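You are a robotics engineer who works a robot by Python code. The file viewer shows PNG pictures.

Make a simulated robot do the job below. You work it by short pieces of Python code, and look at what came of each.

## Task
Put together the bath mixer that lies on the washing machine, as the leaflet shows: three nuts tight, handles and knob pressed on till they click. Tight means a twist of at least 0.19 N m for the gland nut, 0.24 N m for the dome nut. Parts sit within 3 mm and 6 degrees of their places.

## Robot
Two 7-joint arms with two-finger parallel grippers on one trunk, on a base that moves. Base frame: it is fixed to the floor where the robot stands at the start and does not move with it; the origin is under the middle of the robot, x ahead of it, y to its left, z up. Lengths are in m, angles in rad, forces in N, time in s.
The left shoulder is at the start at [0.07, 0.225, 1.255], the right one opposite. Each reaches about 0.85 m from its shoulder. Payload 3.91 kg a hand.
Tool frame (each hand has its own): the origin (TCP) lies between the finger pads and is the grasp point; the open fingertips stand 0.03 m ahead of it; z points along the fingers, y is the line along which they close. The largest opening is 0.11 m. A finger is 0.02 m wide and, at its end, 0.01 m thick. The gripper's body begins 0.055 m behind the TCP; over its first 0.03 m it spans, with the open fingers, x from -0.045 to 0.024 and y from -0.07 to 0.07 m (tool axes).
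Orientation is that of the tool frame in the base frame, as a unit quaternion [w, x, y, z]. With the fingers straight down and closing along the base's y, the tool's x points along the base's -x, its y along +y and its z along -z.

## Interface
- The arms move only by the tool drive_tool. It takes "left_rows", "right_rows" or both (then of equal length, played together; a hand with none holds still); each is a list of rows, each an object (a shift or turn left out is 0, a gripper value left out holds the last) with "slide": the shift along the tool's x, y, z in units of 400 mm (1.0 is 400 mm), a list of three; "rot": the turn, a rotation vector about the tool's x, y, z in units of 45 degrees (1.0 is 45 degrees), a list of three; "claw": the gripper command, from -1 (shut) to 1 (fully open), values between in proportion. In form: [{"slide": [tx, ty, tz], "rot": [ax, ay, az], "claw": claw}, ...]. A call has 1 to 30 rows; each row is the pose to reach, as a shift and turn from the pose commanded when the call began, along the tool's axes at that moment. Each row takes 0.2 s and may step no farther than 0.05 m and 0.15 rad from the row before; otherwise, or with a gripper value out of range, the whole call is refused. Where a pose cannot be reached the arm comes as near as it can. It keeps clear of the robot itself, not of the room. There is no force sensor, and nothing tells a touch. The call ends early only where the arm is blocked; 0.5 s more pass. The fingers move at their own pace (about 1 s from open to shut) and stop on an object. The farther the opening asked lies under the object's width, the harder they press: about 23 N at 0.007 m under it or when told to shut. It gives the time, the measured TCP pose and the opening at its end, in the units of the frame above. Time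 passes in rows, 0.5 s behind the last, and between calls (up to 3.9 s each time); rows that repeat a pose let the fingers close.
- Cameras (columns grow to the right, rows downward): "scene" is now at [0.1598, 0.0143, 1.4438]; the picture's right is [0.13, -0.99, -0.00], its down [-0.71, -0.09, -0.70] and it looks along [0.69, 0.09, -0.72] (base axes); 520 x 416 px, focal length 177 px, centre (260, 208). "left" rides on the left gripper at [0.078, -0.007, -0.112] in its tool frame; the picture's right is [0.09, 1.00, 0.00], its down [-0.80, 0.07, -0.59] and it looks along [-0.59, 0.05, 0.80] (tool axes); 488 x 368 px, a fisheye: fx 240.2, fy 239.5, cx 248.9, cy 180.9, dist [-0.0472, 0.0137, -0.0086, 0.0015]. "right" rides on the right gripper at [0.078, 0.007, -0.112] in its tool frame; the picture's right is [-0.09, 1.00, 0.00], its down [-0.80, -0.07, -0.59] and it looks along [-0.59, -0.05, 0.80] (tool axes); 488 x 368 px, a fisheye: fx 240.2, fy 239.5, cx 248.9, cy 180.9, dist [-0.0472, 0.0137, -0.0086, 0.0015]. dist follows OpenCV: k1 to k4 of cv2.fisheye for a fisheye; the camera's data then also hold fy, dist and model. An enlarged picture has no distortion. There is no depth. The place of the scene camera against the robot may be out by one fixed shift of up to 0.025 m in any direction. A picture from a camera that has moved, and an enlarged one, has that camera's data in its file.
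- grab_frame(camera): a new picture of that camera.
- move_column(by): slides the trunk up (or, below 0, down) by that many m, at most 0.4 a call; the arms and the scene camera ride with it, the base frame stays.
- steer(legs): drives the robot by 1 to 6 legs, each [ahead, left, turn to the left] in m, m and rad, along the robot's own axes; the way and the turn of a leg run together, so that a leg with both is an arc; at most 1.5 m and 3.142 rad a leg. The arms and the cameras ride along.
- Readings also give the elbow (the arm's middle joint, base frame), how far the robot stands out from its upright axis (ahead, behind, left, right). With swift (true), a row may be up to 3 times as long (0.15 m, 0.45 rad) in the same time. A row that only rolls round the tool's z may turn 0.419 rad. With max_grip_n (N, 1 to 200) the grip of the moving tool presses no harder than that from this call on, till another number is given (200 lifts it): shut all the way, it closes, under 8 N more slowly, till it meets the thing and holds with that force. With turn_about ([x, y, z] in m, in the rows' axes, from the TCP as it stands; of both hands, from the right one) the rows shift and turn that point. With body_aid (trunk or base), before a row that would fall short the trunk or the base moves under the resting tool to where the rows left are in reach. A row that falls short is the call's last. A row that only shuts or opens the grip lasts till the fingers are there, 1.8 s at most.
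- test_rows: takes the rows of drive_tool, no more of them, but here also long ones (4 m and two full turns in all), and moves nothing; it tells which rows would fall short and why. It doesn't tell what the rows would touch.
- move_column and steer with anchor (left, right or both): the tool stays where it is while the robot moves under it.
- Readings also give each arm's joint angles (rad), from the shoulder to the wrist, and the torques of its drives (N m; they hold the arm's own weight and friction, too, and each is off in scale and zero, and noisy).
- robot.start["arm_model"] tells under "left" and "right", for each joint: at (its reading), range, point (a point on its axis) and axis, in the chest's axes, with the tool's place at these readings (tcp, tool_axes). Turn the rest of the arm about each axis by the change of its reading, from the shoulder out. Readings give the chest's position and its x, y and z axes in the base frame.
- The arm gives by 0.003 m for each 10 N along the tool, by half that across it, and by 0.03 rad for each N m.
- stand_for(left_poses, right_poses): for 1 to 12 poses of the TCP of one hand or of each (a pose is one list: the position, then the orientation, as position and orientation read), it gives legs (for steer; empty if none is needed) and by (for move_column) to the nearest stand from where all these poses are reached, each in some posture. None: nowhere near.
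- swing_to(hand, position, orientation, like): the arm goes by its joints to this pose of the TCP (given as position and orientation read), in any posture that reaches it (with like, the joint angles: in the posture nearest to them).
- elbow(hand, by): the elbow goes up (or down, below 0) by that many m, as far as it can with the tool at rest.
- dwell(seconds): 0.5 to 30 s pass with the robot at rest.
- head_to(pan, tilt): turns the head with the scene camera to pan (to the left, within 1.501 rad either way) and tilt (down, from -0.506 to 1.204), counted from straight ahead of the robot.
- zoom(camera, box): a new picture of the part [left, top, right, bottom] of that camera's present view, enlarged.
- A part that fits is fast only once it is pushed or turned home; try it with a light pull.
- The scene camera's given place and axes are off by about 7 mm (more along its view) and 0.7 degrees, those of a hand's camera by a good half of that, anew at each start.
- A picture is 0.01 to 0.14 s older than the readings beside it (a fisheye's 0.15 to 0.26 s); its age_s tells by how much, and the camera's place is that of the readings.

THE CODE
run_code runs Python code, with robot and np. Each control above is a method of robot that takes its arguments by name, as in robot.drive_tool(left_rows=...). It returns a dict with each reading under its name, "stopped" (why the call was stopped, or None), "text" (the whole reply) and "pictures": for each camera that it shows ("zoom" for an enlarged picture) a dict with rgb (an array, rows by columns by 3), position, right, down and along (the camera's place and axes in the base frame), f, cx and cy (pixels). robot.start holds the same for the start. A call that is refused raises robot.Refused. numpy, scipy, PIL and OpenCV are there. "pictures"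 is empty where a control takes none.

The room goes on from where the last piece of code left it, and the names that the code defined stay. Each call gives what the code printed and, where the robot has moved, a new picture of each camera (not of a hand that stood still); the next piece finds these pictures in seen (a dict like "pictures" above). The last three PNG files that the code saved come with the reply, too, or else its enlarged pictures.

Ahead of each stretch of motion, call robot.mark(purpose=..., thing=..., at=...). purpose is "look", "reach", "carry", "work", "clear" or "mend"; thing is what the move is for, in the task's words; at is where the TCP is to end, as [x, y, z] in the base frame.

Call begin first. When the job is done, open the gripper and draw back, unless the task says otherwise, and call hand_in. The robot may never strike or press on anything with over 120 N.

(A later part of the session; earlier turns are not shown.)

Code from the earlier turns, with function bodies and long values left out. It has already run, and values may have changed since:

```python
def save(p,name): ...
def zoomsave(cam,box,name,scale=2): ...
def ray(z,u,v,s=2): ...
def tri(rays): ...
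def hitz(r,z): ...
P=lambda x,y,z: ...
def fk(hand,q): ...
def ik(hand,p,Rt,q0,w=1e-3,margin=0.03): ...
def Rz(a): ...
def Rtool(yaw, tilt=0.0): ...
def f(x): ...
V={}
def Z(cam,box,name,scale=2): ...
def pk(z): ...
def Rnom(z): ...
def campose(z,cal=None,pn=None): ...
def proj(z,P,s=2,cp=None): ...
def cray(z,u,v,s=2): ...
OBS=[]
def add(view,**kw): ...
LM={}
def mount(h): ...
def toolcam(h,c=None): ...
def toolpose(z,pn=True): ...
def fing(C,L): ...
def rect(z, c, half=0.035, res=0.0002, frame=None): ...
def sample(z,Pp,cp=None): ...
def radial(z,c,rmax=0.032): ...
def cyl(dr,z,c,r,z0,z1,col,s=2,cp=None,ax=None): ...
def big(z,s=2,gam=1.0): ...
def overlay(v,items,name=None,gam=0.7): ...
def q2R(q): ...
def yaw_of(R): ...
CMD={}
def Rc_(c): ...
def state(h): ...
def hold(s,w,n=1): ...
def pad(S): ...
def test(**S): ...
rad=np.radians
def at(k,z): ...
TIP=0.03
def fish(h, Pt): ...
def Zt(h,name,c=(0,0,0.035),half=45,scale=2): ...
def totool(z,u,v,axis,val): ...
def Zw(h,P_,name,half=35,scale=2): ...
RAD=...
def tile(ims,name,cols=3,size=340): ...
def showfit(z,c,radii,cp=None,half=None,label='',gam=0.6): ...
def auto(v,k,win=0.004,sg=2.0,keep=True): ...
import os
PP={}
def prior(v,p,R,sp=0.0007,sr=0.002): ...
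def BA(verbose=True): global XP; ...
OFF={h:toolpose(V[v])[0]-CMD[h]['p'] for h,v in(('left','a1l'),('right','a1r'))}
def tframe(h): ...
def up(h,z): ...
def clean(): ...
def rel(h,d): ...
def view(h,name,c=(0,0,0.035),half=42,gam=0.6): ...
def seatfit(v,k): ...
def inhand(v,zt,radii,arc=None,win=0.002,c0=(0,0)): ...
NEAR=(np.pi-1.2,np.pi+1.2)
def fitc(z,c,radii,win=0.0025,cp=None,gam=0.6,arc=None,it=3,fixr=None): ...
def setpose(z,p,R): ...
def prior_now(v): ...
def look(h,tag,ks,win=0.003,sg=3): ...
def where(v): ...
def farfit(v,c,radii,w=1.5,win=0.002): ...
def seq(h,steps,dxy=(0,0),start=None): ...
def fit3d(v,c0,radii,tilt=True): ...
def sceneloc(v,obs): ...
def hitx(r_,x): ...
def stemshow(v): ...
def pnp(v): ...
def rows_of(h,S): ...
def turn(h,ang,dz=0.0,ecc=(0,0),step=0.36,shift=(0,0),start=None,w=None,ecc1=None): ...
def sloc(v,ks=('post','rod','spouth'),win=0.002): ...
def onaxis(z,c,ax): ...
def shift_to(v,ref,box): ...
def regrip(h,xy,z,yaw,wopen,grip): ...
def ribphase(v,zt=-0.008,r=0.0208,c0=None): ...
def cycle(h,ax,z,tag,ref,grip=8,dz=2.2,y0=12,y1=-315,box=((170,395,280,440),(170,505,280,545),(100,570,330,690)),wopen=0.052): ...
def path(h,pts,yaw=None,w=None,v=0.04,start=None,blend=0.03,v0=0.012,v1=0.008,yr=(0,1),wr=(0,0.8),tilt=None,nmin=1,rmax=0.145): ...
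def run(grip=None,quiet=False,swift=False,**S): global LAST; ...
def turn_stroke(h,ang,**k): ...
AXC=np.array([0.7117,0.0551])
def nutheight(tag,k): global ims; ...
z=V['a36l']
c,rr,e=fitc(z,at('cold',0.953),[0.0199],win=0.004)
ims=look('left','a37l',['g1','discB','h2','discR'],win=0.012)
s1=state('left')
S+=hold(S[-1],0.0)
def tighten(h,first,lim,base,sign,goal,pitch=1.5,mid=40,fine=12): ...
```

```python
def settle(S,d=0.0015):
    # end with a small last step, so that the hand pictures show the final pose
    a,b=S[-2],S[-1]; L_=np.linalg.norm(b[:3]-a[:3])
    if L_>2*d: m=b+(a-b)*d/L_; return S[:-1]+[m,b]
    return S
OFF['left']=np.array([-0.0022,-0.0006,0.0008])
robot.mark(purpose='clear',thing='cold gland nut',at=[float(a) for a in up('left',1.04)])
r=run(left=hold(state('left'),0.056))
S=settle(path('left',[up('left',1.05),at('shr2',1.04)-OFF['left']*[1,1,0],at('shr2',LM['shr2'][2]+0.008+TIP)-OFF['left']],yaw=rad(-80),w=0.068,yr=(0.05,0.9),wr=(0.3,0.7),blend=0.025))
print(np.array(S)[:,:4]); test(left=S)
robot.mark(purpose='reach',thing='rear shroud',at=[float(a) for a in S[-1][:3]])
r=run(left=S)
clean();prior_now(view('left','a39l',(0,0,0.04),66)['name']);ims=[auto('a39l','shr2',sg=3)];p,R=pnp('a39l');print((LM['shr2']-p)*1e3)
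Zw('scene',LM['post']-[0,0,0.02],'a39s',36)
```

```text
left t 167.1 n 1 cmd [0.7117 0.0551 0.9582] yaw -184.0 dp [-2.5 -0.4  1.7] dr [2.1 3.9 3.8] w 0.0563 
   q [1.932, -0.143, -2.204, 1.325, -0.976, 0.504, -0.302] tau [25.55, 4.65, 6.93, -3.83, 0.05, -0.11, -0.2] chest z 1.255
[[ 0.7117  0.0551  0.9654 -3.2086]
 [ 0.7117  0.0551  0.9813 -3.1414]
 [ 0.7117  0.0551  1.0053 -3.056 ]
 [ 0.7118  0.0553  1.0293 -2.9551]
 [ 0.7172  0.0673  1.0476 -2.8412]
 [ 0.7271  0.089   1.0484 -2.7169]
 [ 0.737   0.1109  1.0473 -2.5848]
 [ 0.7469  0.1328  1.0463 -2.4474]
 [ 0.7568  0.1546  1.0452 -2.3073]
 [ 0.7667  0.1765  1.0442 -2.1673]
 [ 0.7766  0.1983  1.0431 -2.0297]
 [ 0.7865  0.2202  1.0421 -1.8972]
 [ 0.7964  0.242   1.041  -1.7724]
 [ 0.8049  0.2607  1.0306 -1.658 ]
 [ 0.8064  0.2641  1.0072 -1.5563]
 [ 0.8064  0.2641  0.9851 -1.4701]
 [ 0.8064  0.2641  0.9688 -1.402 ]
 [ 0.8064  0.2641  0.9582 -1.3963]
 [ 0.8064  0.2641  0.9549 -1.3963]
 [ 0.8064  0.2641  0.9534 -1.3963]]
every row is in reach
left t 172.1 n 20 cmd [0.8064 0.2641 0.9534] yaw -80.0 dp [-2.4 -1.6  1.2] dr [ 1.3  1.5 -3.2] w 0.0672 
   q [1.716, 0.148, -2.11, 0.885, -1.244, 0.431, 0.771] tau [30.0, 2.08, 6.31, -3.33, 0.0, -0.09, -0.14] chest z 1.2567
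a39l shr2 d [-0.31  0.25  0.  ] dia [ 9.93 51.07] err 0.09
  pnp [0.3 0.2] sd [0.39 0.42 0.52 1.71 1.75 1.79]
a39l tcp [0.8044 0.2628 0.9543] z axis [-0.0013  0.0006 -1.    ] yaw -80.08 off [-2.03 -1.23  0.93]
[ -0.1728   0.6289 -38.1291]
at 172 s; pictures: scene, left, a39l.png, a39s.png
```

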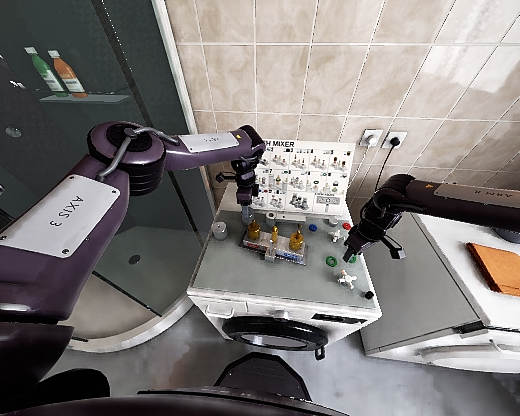

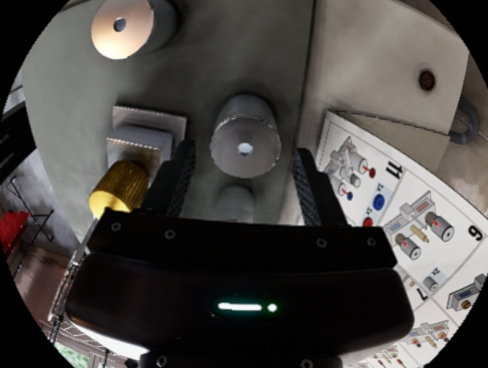

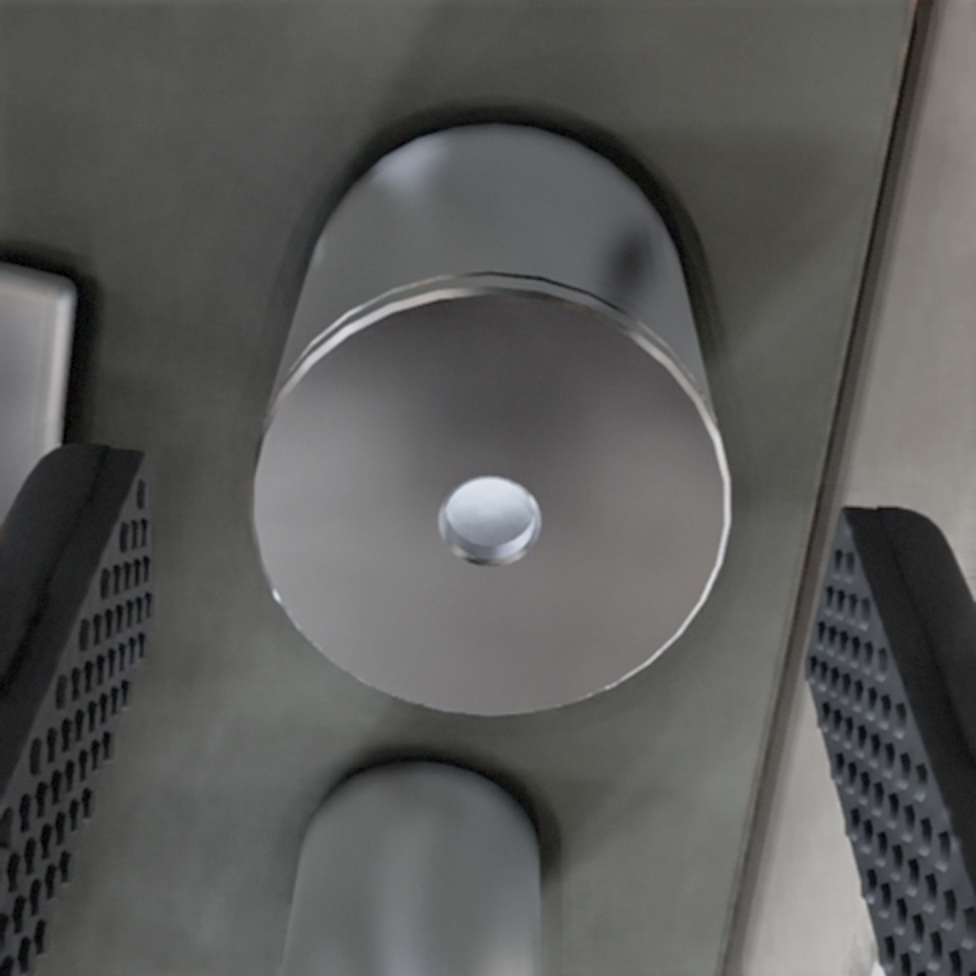

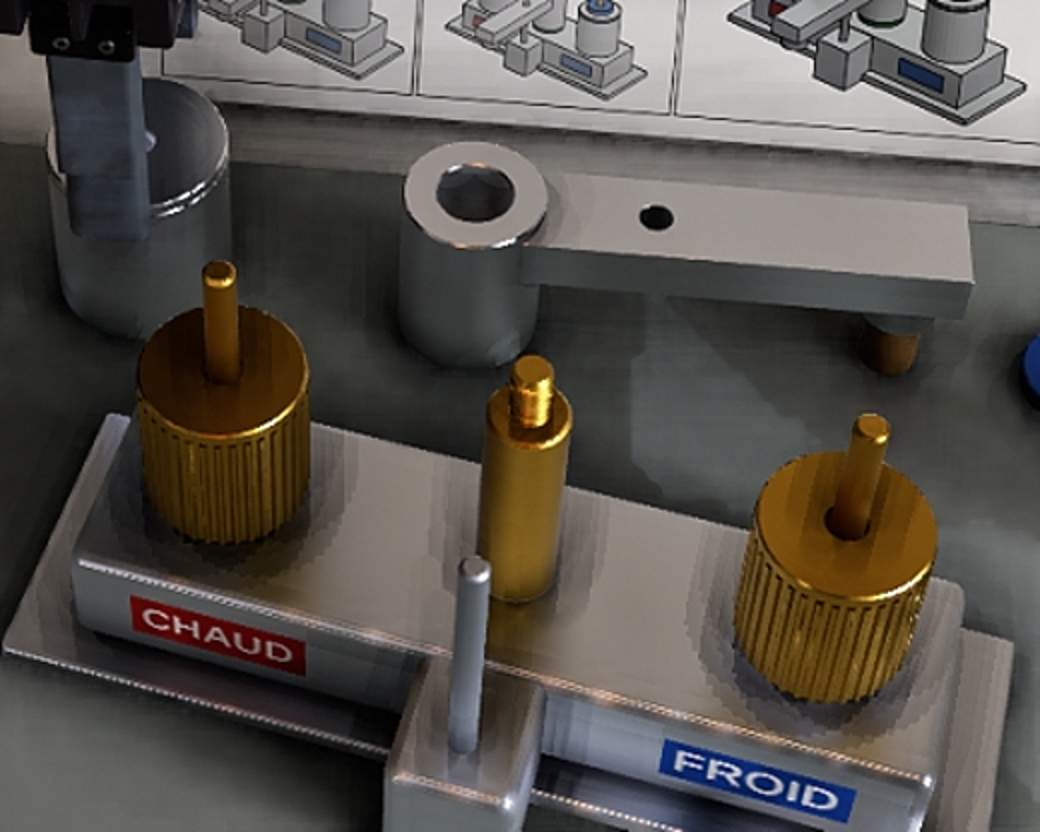

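```python
print(sceneloc('a39s',dict(post=(532,371),rod=(474,569),spout=(476,192),spouth=(656,217))),'nut C',hitx(cray(V['a39s'],849,521),LM['cold'][0]),'nut H',hitx(cray(V['a39s'],222,369),LM['hot'][0]),'stem C',hitx(cray(V['a39s'],871,428),LM['cold'][0]),'stem H',hitx(cray(V['a39s'],219,270),LM['hot'][0]))
S=path('left',[rel('left',[-0.2,0.6,-30.1])],v0=0.007,v1=0.004); S+=hold(S[-1],0.0)
robot.mark(purpose='reach',thing='rear shroud',at=[float(a) for a in S[-1][:3]])
r=run(left=S,grip=12)
RS=[0.005,0.0254]
ims=[];prior_now(view('left','a40l',(0,0,0.02),70)['name']);inhand('a40l',-0.008,RS)
assert 0.048<r['left_width']<0.055
SB=0.008+0.057
S=settle(path('left',[up('left',1.075),at('cold',1.085)-OFF['left']*[1,1,0],at('cold',0.957+SB)-OFF['left']],blend=0.02,v=0.04))
print(np.array(S)[:,:3]); test(left=S)
robot.mark(purpose='carry',thing='shroud to the cold valve',at=[float(a) for a in S[-1][:3]])
r=run(left=S)
clean();prior_now(view('left','a41l',(0,0,0.045),70)['name']);Zw('scene',LM['post']-[0,0,0.02],'a41s',36)
```

```text
[ 0.5 -0.8  0.2 -0.4 -1.1  0.9  0.2  0.4] nut C [0.7095 0.0543 0.952 ] nut H [0.7092 0.2045 0.9511] stem C [0.7095 0.0546 0.9867] stem H [0.7092 0.204  0.9878]
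left t 174.7 n 5 cmd [0.8062 0.2647 0.9233] yaw -80.0 dp [-3.1 -0.3  0.8] dr [-1.8  4.1 -4.7] w 0.0494 
   q [1.655, 0.136, -2.119, 0.845, -1.206, 0.414, 0.763] tau [31.61, 2.0, 5.88, -3.3, -0.08, -0.03, -0.21] chest z 1.2567
in hand [ 0.5432 -0.1147 -8.    ] [10.5596 50.9439] 0.1
[[0.8062 0.2647 0.9348]
 [0.8062 0.2647 0.9602]
 [0.8062 0.2647 0.9986]
 [0.8062 0.2647 1.0371]
 [0.8028 0.2572 1.0728]
 [0.7873 0.2226 1.077 ]
 [0.7715 0.1876 1.0787]
 [0.7557 0.1526 1.0803]
 [0.7399 0.1176 1.082 ]
 [0.7241 0.0826 1.0837]
 [0.712  0.0557 1.0719]
 [0.7117 0.055  1.0458]
 [0.7117 0.055  1.0289]
 [0.7117 0.055  1.0227]
 [0.7117 0.055  1.0212]]
every row is in reach
left t 178.1 n 15 cmd [0.7117 0.055  1.0212] yaw -80.0 dp [-3.5 -1.1  0.8] dr [-0.5  5.6 -3.2] w 0.0494 
   q [1.995, -0.084, -2.061, 1.337, -1.148, 0.531, 1.433] tau [24.96, 5.11, 8.01, -4.01, 0.03, -0.12, -0.14] chest z 1.2552
at 178 s; pictures: scene, left, a41l.png, a41s.png
```

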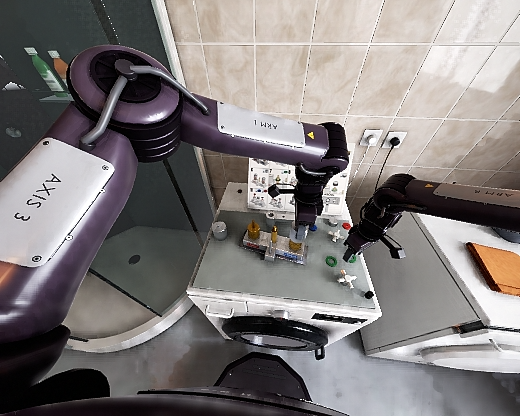

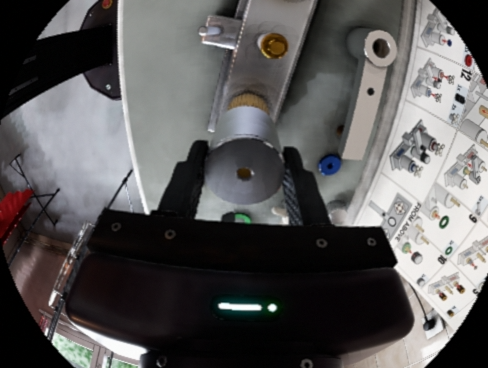

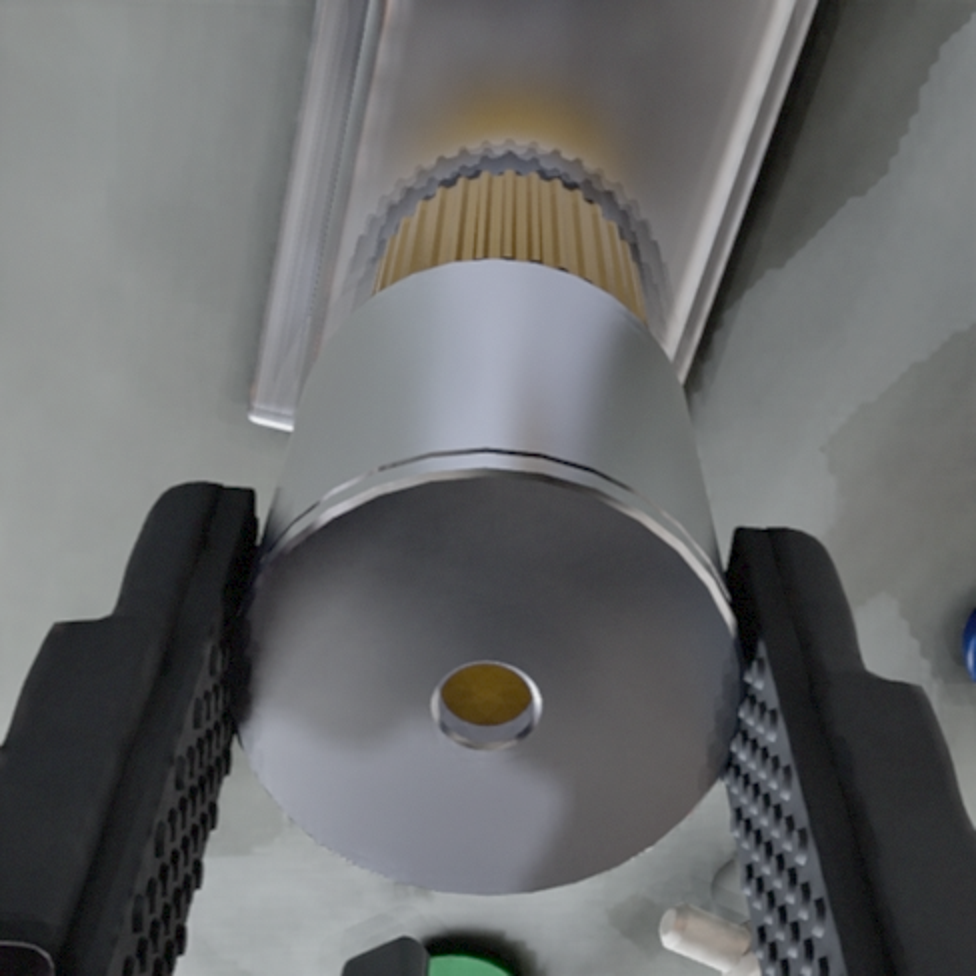

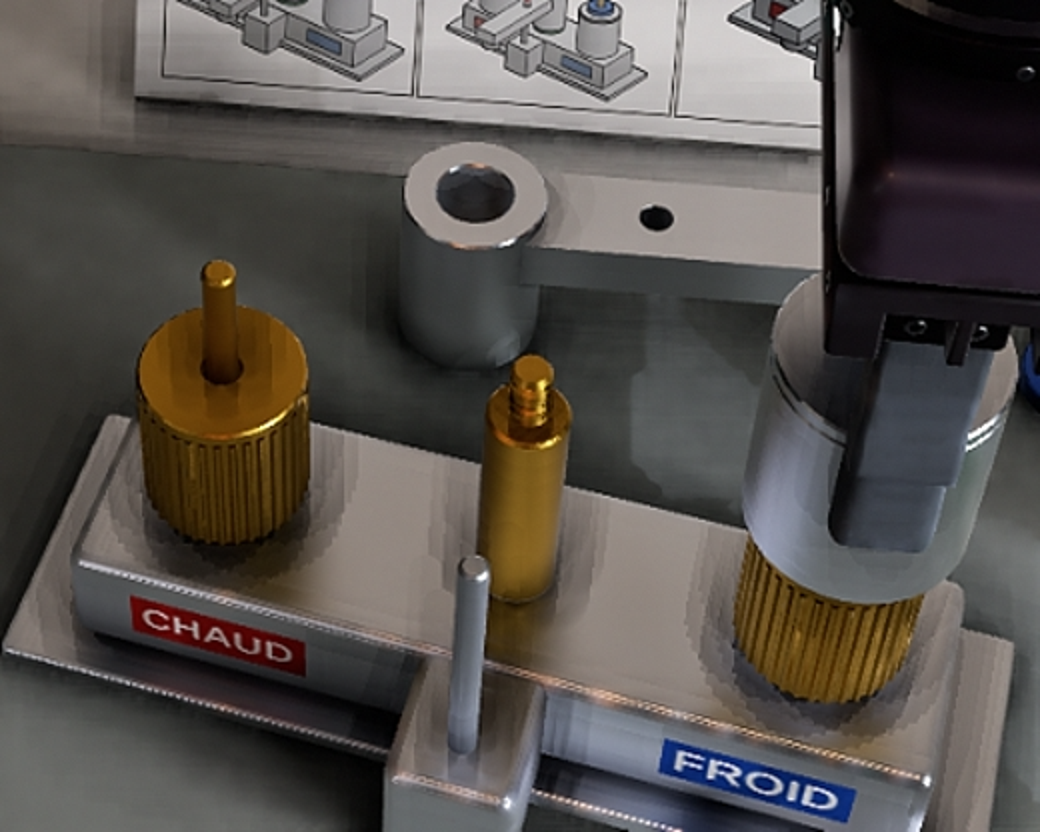

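```python
RAD['rod']=[0.0025]
ims=look('left','a41l',['post','rod','spout','spouth','discB'])
pnp('a41l')
b=inhand('a41l',-0.008,RS); print('top-seat',(b-LM['cold'])*1e3)
b2=inhand('a41l',-0.008-0.0565,[0.026],NEAR); print('rim-seat',(b2-LM['cold'])*1e3)
z=V['a41l']; a0=np.pi+CMD['left']['yaw']
c,rr,e=fitc(z,at('cold',0.908),[0.0211],win=0.0015,arc=(a0-1.1,a0+1.1)); print('nut rim',(c-LM['cold'])*1e3); ims.append(showfit(z,c,rr))
print(LM['rod'],LM['post'])
clean();tile(ims,'fits',4,260)
```

```text
a41l_post post d [-1.24  0.85  0.  ] dia [8.7] err 0.17
a41l_rod rod d [1.04 0.07 0.  ] dia [5.88] err 0.11
a41l_spout spout d [0.89 0.66 0.  ] dia [20.91 39.94] err 0.09
a41l_spouth spouth d [1.11 0.67 0.  ] dia [8.99] err 0.05
a41l_discB discB d [1.53 0.98 0.  ] dia [ 8.66 31.9 ] err 0.06
  pnp [ 6.6  5.3 -2.4 -1.7 -0.2 -0.5 -0.4 -0.5 -0.4  0.3] sd [0.42 0.34 0.43 1.49 1.62 1.26]
a41l tcp [0.7087 0.0539 1.0225] z axis [-0.0057 -0.0012 -1.    ] yaw -80.17 off [-3.02 -1.09  1.33]
in hand [ 0.5536  0.2556 -8.    ] [10.0643 50.405 ] 0.14
top-seat [-0.5174 -1.0052 97.33  ]
in hand [  1.2369   0.0363 -64.5   ] [52.] 0.08
rim-seat [-0.9368 -1.7865 40.8324]
nut rim [ 0.389  -0.5189 -9.2003]
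[0.6593 0.1295 0.9711] [0.7093 0.1296 0.9788]
at 178 s; pictures: fits.png
```

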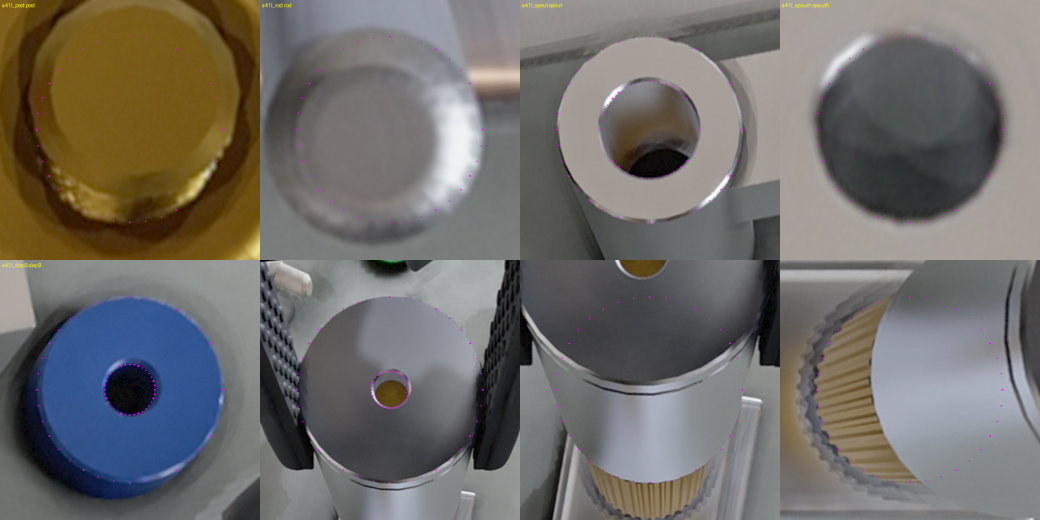

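```python
def reobs(v,k,c0,radii,win=0.0006,sg=3):
    z=V[v]; c,rr,e=fitc(z,c0,radii,win=win,fixr=True); uv=proj(z,c)
    OBS[:]=[o for o in OBS if not(o[0]==v and o[1]==k)]; OBS.append((v,k,uv[0],uv[1],sg)); print(k,(c-LM[k])*1e3,e); return showfit(z,c,rr,label=k)
ims=[reobs('a41l_post','post',LM['post'],[0.00395,0.005],0.001),reobs('a41l_rod','rod',LM['rod'],[0.0021],0.001)]
pnp('a41l')
b=inhand('a41l',-0.008,RS); print('top-seat',(b-LM['cold'])*1e3)
b2=inhand('a41l',-0.008-0.0565,[0.026],NEAR); print('rim-seat',(b2-LM['cold'])*1e3)
b3=inhand('a40l',-0.008-0.0565,[0.026],NEAR)
z=V['a41l']; c,rr,e=fitc(z,at('cold',0.908),[0.0211],win=0.0015,arc=(a0-1.1,a0+1.1)); print('nut rim',(c-LM['cold'])*1e3)
print(sceneloc('a41s',dict(post=(532,371),rod=(474,568),spout=(476,192),spouth=(656,217))))
z=V['a41s']; a1=np.arctan2(*(campose(z)[0]-LM['cold'])[1::-1])
c,rr,e=fitc(z,at('cold',b2[2]),[0.026],win=0.002,arc=(a1-1.5,a1+1.5)); print('scene: shroud rim',(c-LM['cold'])*1e3); ims.append(showfit(z,c,rr))
c,rr,e=fitc(z,at('cold',0.908),[0.0211],win=0.002,arc=(a1-1.5,a1+1.5)); print('scene: nut rim',(c-LM['cold'])*1e3); ims.append(showfit(z,c,rr))
clean();tile(ims,'fits',4,260)
```

```text
post [0.2578 0.2512 0.    ] 7.939177773403418e-05
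rod [ 0.0686 -0.994   0.    ] 0.00012109871436770949
  pnp [ 0.2 -0.2 -0.  -0.1 -0.2  0.6 -0.7  2.6  0.6 -4.4] sd [0.32 0.34 0.38 1.48 1.52 1.33]
a41l tcp [0.7083 0.0541 1.0221] z axis [-0.0036 -0.0017 -1.    ] yaw -80.21 off [-3.36 -0.91  0.91]
in hand [ 0.5536  0.2556 -8.    ] [10.0643 50.405 ] 0.14
top-seat [-0.8477 -0.8215 96.9083]
in hand [  1.2369   0.0363 -64.5   ] [52.] 0.08
rim-seat [-1.1514 -1.6305 40.4103]
in hand [  1.2747  -0.0592 -64.5   ] [52.] 0.04
nut rim [ 0.2381 -0.2927 -9.2003]
[ 0.3 -1.3 -0.1 -0.1 -0.8  1.   0.5  0.5]
scene: shroud rim [ 0.3763 -0.8371 40.4103]
scene: nut rim [ 0.9985  0.395  -9.2003]
at 178 s; pictures: fits.png
```

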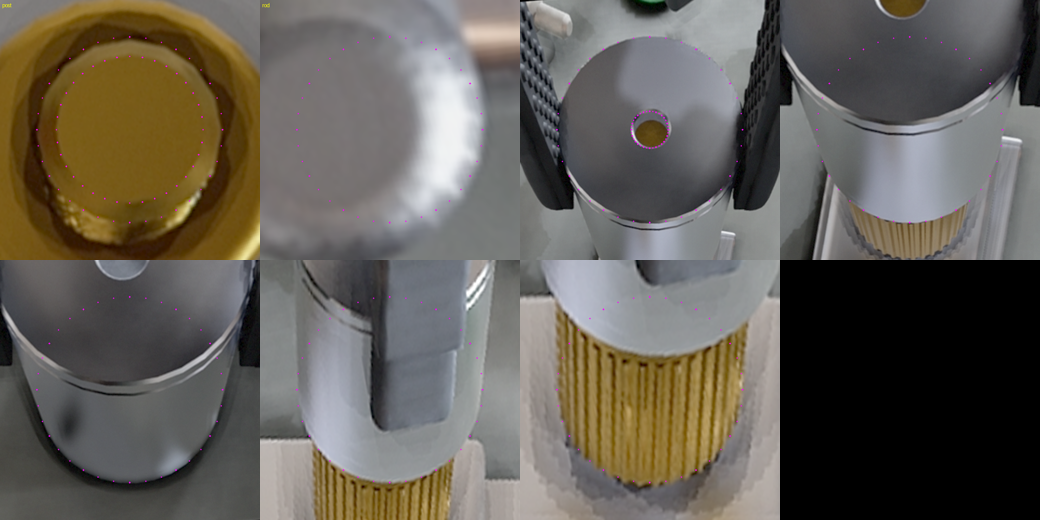

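```python
OBS[:]=[o for o in OBS if o[0]!='a41l_rod']
S=seq('left',[2,5,9,15,20,23,26,30,37,45,52,56,57.4,57.9],(0.9,1.0))
robot.mark(purpose='carry',thing='shroud onto the cold valve',at=[float(a) for a in S[-1][:3]])
r=run(left=S)
clean();prior_now(view('left','a42l',(0,0,0.02),70)['name']);ims=[];inhand('a42l',-0.008,[0.0254]);Zw('scene',LM['post']-[0,0,0.02],'a42s',36)
```

```text
left t 181.0 n 14 cmd [0.7126 0.056  0.9633] yaw -80.0 dp [-4.   0.2  0.2] dr [-0.5  5.6 -3.2] w 0.0494 
   q [1.876, -0.103, -2.107, 1.304, -1.091, 0.438, 1.433] tau [25.62, 4.24, 8.11, -3.36, 0.06, -0.12, -0.14] chest z 1.2552
in hand [ 0.4286 -0.1683 -8.    ] [50.7507] 0.09
at 181 s; pictures: scene, left, a42l.png, a42s.png
```

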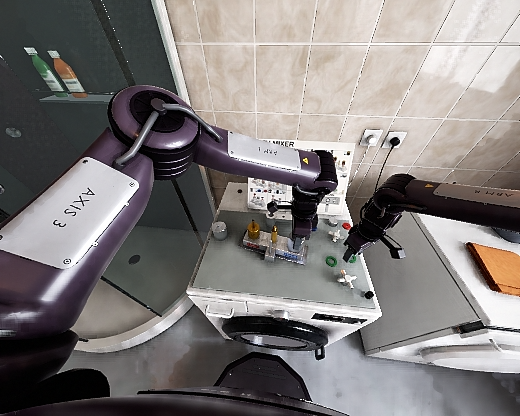

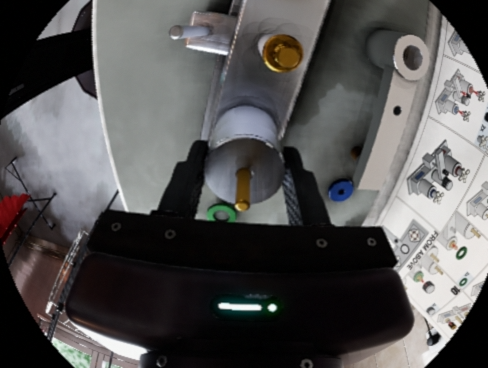

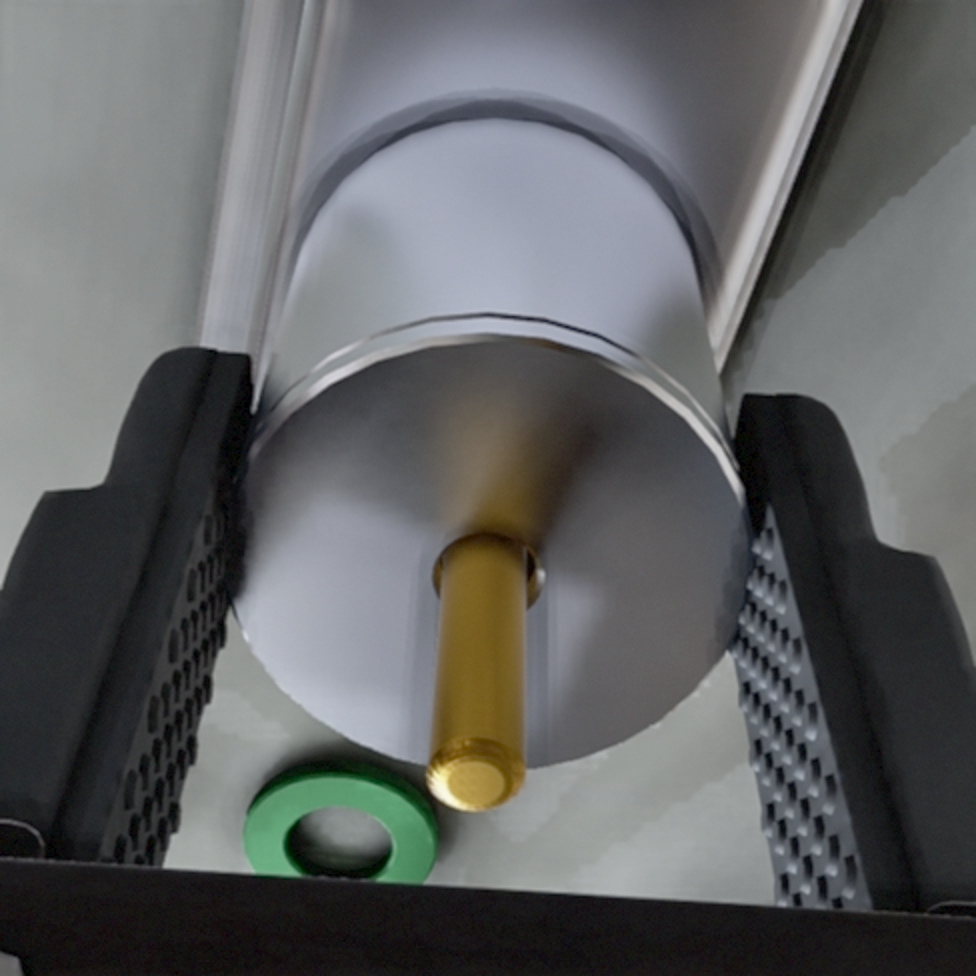

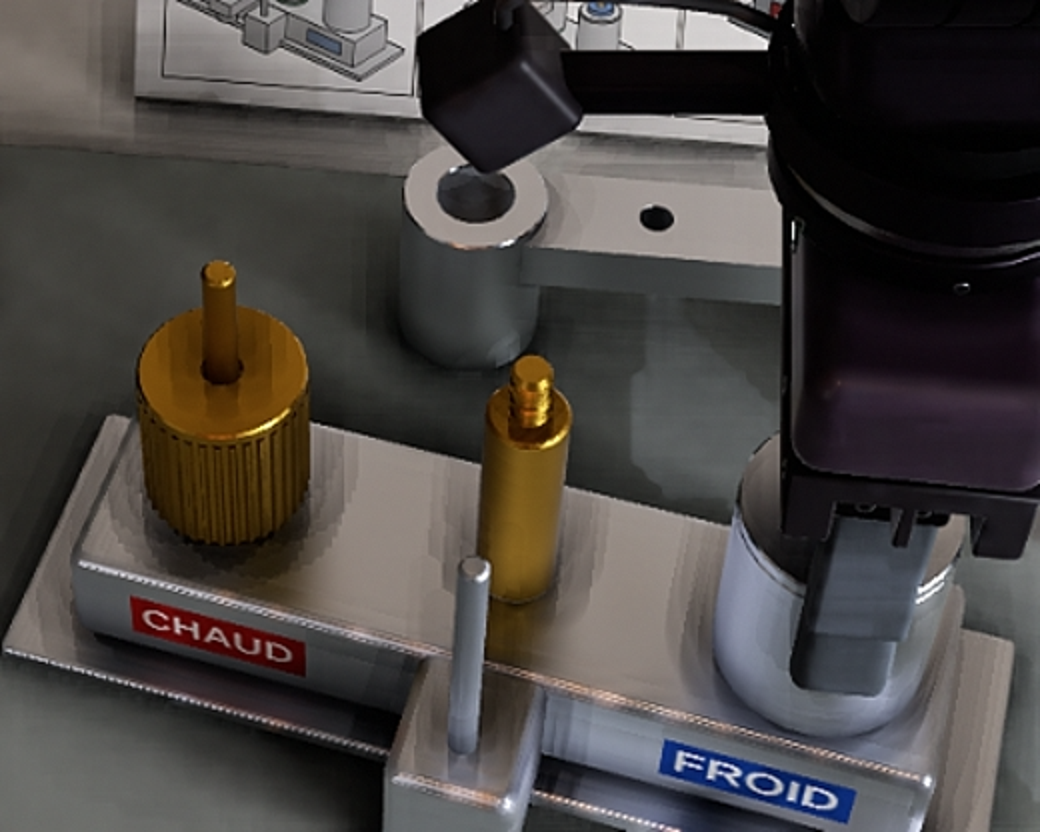

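```python
OFF['left']=np.array([-0.0023,-0.0008,0.0009])
robot.mark(purpose='clear',thing='cold shroud',at=[float(a) for a in up('left',1.04)])
r=run(left=hold(state('left'),0.067))
S=settle(path('left',[up('left',1.05),at('shr1',1.05)-OFF['left']*[1,1,0],at('shr1',LM['shr1'][2]+0.008+TIP)-OFF['left']],blend=0.025))
robot.mark(purpose='reach',thing='second shroud',at=[float(a) for a in S[-1][:3]])
r=run(left=S)
clean();prior_now(view('left','a43l',(0,0,0.04),66)['name']);RAD['shr1']=RS;ims=[auto('a43l','shr1',sg=3)];p,R=pnp('a43l');d=(LM['shr1']-p)*1e3;print(d)
Zw('scene',LM['post']-[0,0,0.02],'a43s',36)
assert np.abs(d[:2]).max()<3 and -41<d[2]<-35
S=path('left',[rel('left',[d[0],d[1],d[2]+8])],v0=0.007,v1=0.004); S+=hold(S[-1],0.0)
r=run(left=S,grip=12)
prior_now(Zt('left','a44l',(0,0,0.02),70,1)['name']);os.remove('a44l.png');inhand('a44l',-0.008,RS)
assert 0.048<r['left_width']<0.055
S=settle(path('left',[up('left',1.08),at('hot',1.085)-OFF['left']*[1,1,0],at('hot',0.957+SB)-OFF['left']],blend=0.02,v=0.04))
print(np.array(S)[:,:3])
robot.mark(purpose='carry',thing='shroud to the hot valve',at=[float(a) for a in S[-1][:3]])
r=run(left=S)
os.remove('a43l.png');prior_now(view('left','a45l',(0,0,0.045),70)['name']);Zw('scene',LM['post']-[0,0,0.02],'a45s',40)
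```

```text
left t 182.0 n 1 cmd [0.7126 0.056  0.9633] yaw -80.0 dp [-4.1 -1.5  2. ] dr [-2.   6.9 -1.7] w 0.0664 
   q [1.876, -0.105, -2.107, 1.304, -1.093, 0.44, 1.435] tau [25.24, 3.62, 7.69, -3.68, 0.01, -0.06, -0.16] chest z 1.2552
left t 186.1 n 15 cmd [0.7009 0.339  0.9536] yaw -80.0 dp [-2.2 -1.5  0.5] dr [-0.2  2.8 -4.7] w 0.0664 
   q [1.885, 0.607, -2.169, 1.536, -1.164, 0.271, 0.908] tau [26.16, 0.9, 9.32, -2.04, -0.05, -0.08, -0.12] chest z 1.2539
a43l shr1 d [-0.24 -0.21  0.  ] dia [10.58 50.94] err 0.11
  pnp [ 0.3 -0. ] sd [0.4  0.42 0.52 1.7  1.77 1.85]
a43l tcp [0.6989 0.338  0.954 ] z axis [-0.0019 -0.     -1.    ] yaw -80.14 off [-2.   -1.07  0.48]
[ -0.3038   0.266  -37.5808]
left t 188.6 n 5 cmd [0.7006 0.3393 0.924 ] yaw -80.0 dp [-2.6 -0.7  1.7] dr [ 1.3  1.5 -4.7] w 0.0495 
   q [1.822, 0.599, -2.176, 1.51, -1.119, 0.23, 0.904] tau [24.56, 0.45, 8.09, -2.27, -0.17, -0.23, -0.21] chest z 1.254
in hand [-0.9406 -0.0973 -8.    ] [10.3821 50.5412] 0.12
[[0.7006 0.3393 0.935 ]
 [0.7006 0.3393 0.9594]
 [0.7006 0.3393 0.9962]
 [0.7006 0.3393 1.0331]
 [0.7008 0.3377 1.0698]
 [0.7034 0.3053 1.0813]
 [0.7064 0.2686 1.0826]
 [0.7093 0.2319 1.084 ]
 [0.7114 0.2058 1.0697]
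 [0.7115 0.2054 1.0447]
 [0.7115 0.2054 1.0285]
 [0.7115 0.2054 1.0226]
 [0.7115 0.2054 1.0211]]
left t 191.7 n 13 cmd [0.7115 0.2054 1.0211] yaw -80.0 dp [-2.2 -0.6 -0.4] dr [ 4.1  1.8 -3.2] w 0.0495 
   q [2.004, 0.311, -2.093, 1.539, -1.203, 0.419, 1.201] tau [26.73, 1.71, 9.09, -3.45, -0.01, -0.09, -0.16] chest z 1.2557
at 192 s; pictures: scene, left, a43s.png, a45l.png, a45s.png
```

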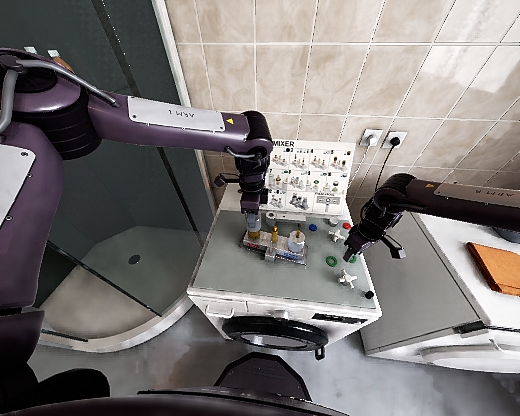

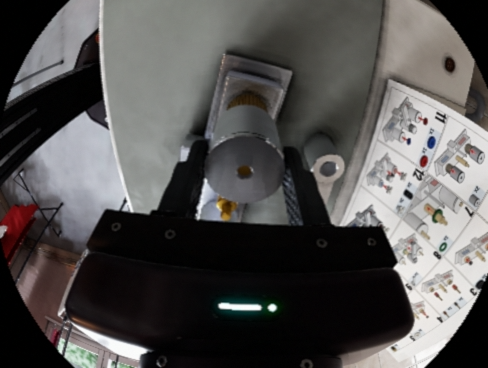

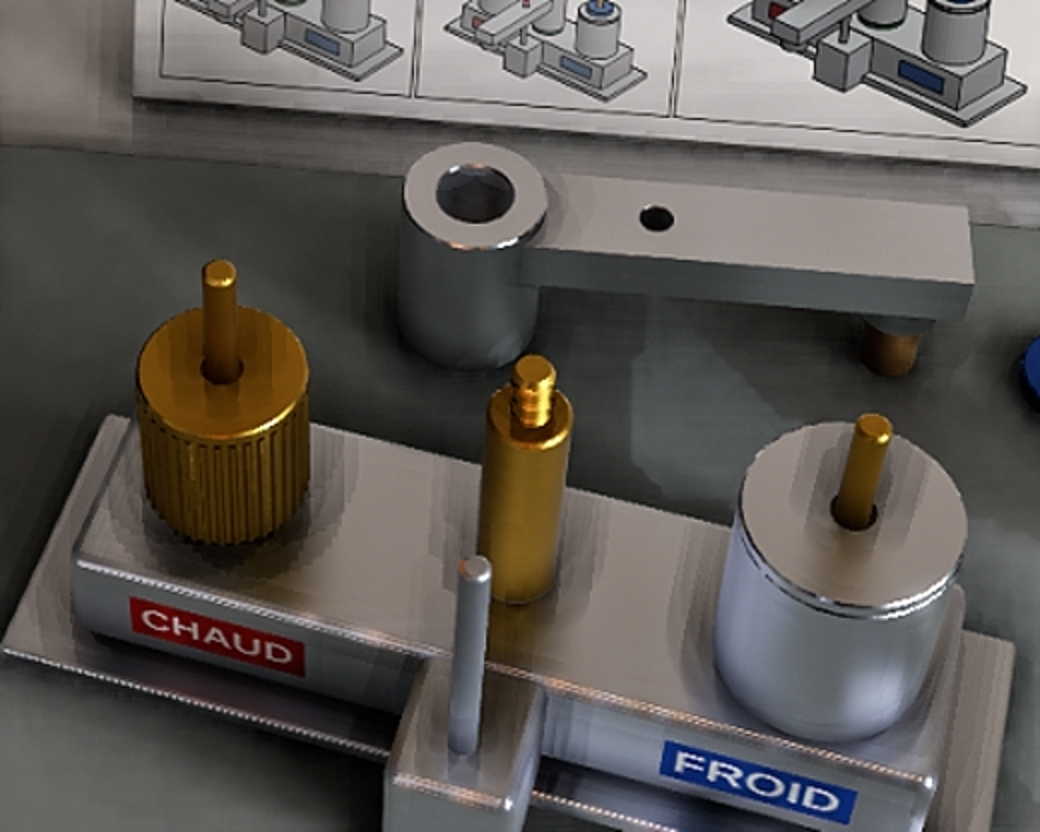

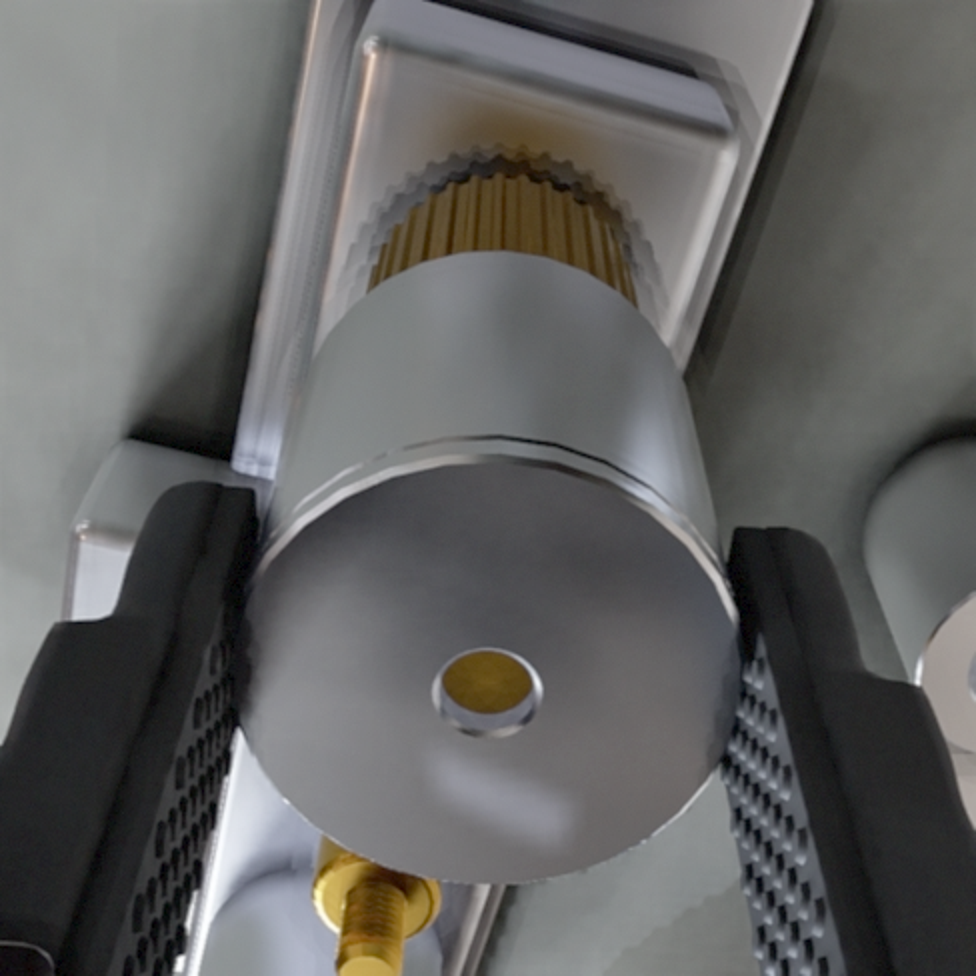

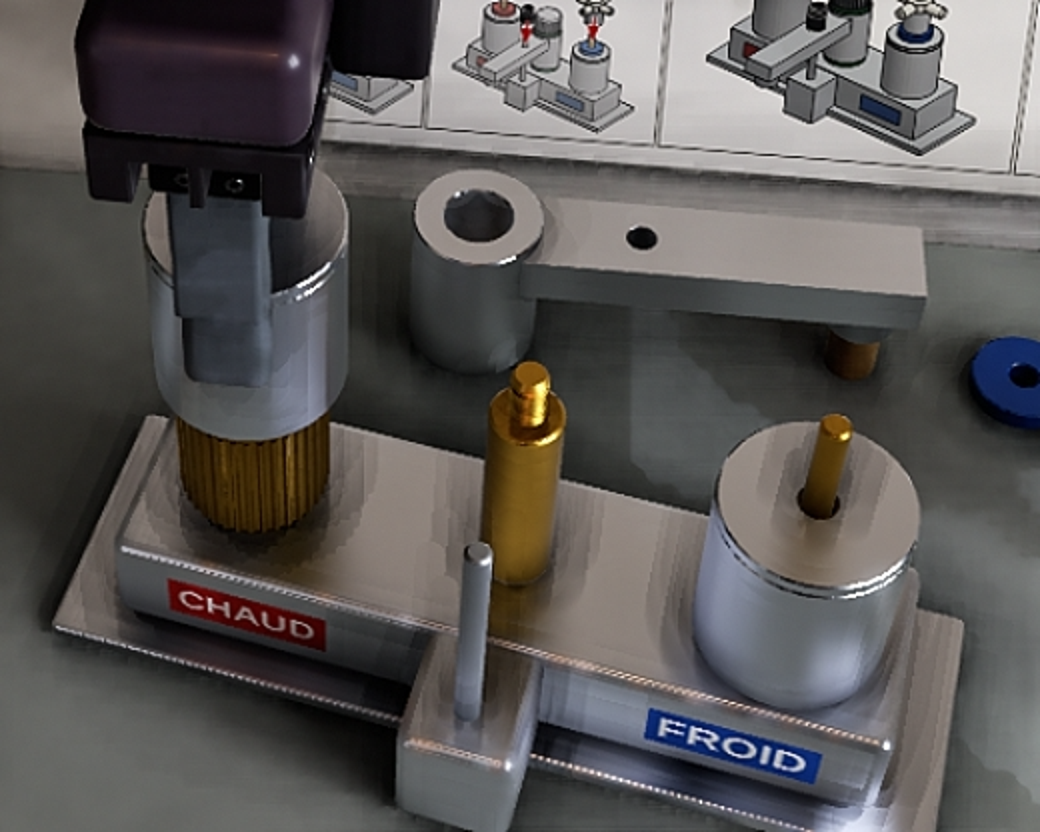

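```python
RAD['post']=[0.00395]
ims=look('left','a45l',['post','spout'],0.002)
pnp('a45l')
b=inhand('a45l',-0.008,RS); print('top-seat',(b-LM['hot'])*1e3)
z=V['a45l']; a0=np.pi+CMD['left']['yaw']; c,rr,e=fitc(z,at('hot',0.9075),[0.0211],win=0.0015,arc=(a0-1.1,a0+1.1)); print('nut rim',(c-LM['hot'])*1e3); ims.append(showfit(z,c,rr))
print(sceneloc('a45s',dict(post=(531,377),rod=(478,553),spout=(479,215),spouth=(642,238))))
z=V['a45s']; a1=np.arctan2(*(campose(z)[0]-LM['hot'])[1::-1])
c,rr,e=fitc(z,at('hot',b[2]-0.0565),[0.0258],win=0.002,arc=(a1-1.5,a1+1.5)); print('scene: shroud rim',(c-LM['hot'])*1e3); ims.append(showfit(z,c,rr))
c,rr,e=fitc(z,at('hot',b[2]-0.0005),[0.0256],win=0.002); print('scene: shroud top',(c-LM['hot'])*1e3,rr); ims.append(showfit(z,c,rr))
c,rr,e=fitc(z,at('hot',0.9075),[0.0211],win=0.002,arc=(a1-1.5,a1+1.5)); print('scene: nut rim',(c-LM['hot'])*1e3); ims.append(showfit(z,c,rr))
clean();tile(ims,'fits',4,260)
```

```text
a45l_post post d [ 0.62 -0.18  0.  ] dia [8.03] err 0.06
a45l_spout spout d [1.12 0.58 0.  ] dia [20.98 40.12] err 0.07
  pnp [ 0.3 -0.3 -0.8  0.5] sd [0.4  0.47 0.43 1.7  1.52 1.62]
a45l tcp [0.7089 0.2041 1.021 ] z axis [-0.0016  0.0015 -1.    ] yaw -80.16 off [-2.54 -1.33 -0.12]
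in hand [-0.5902  0.2751 -8.    ] [10.2117 50.208 ] 0.14
top-seat [-0.0804  0.1143 95.8686]
nut rim [ 0.3411 -0.7573 -9.6137]
[-0.2 -2.   0.3  0.6 -0.3  1.1  0.   0.3]
scene: shroud rim [ 0.1475 -0.3667 39.3686]
scene: shroud top [ 0.684  -0.2234 95.3686] [0.0252]
scene: nut rim [ 1.401   0.5369 -9.6137]
at 192 s; pictures: fits.png
```

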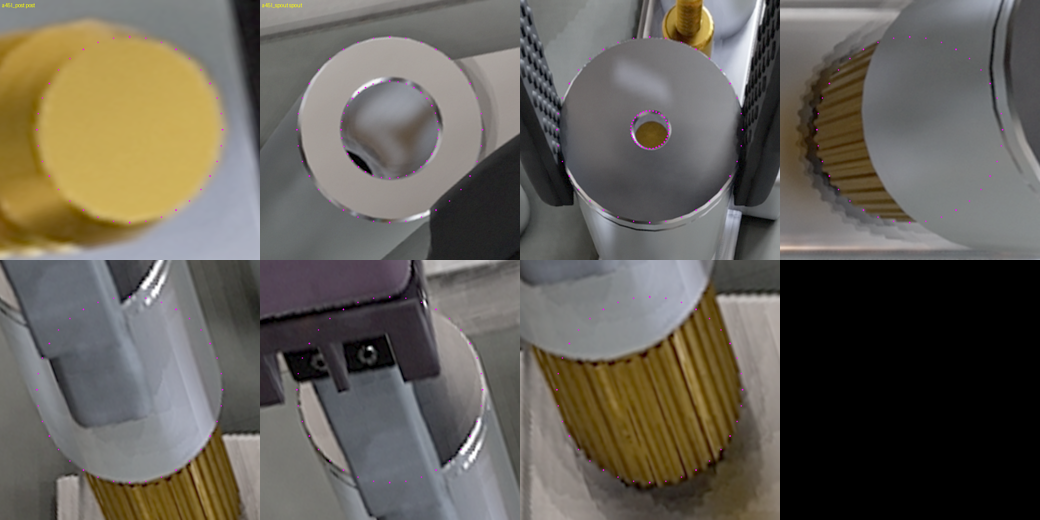

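```python
prior_now(view('right','a46r',(0,0,0.035),60)['name']); RAD['g1']=RAD['g2']=[0.0111,0.0183]
ims=[auto('a46r','g2',sg=3)]+look('right','a46r',['g1','h1']); p,R=pnp('a46r'); d=(LM['g2']-p)*1e3; print(d,LM['g2'],LM['g1'])
assert np.abs(d[:2]).max()<3 and -41<d[2]<-34
SL=seq('left',[2,5,9,15,20,23,26,30,37,45,52,55.5,56.7,57.2],(0.1,-0.2))
SR=path('right',[rel('right',[d[0],d[1],d[2]+25.7])],v0=0.004,v1=0.002); SR=[state('right')]*(len(SL)-len(SR))+SR; SR+=hold(SR[-1],0.0)
robot.mark(purpose='carry',thing='shroud onto the hot valve; green ring',at=[float(a) for a in SL[-1][:3]])
r=run(left=SL,right=SR,grip=9)
clean();prior_now(view('left','a47l',(0,0,0.02),70)['name']);prior_now(view('right','a47r',(0,0,0.028),55)['name']);inhand('a47l',-0.008,[0.0254]);inhand('a47r',-0.0257,RAD['g2']);Zw('scene',LM['post']-[0,0,0.02],'a47s',40)
```

```text
a46r g2 d [-0.1   0.53  0.  ] dia [22.1  36.77] err 0.05
a46r_g1 g1 d [-0.1   0.42  0.  ] dia [22.   36.65] err 0.05
a46r_h1 h1 d [-0.2   0.02  0.  ] dia [17.82] err 0.06
  pnp [-0.6 -0.4 -0.2 -0.2  0.4  0.7] sd [0.3  0.31 0.32 1.63 1.76 1.57]
a46r tcp [ 0.7466 -0.143   0.9019] z axis [-0.0029 -0.0003 -1.    ] yaw 45.03 off [-1.51 -1.44  0.68]
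[ -0.4011   0.4788 -37.3943] [ 0.7462 -0.1425  0.8645] [ 0.7118 -0.0789  0.8646]
left t 195.7 n 15 cmd [0.7116 0.2052 0.9639] yaw -80.0 dp [-3.1 -1.4  1.8] dr [ 2.3  5.9 -3.2] w 0.0495 
   q [1.901, 0.29, -2.142, 1.511, -1.117, 0.34, 1.211] tau [26.24, 2.14, 8.68, -2.74, 0.0, -0.11, -0.15] chest z 1.2559
right t 195.7 n 15 cmd [ 0.7477 -0.1411  0.8895] yaw 45.0 dp [-2.3 -1.8  0.8] dr [2.9 3.4 2.3] w 0.037 
   q [1.754, 0.764, -2.171, 1.613, -1.091, 0.113, 1.789] tau [16.4, 0.54, 7.92, -1.15, 0.04, -0.16, 0.11] chest z 1.2559
in hand [-1.0076 -0.1485 -8.    ] [50.5936] 0.09
in hand [ -0.1301   0.3778 -25.7   ] [22.0667 36.6974] 0.03
at 196 s; pictures: scene, right, left, a47l.png, a47r.png, a47s.png
```

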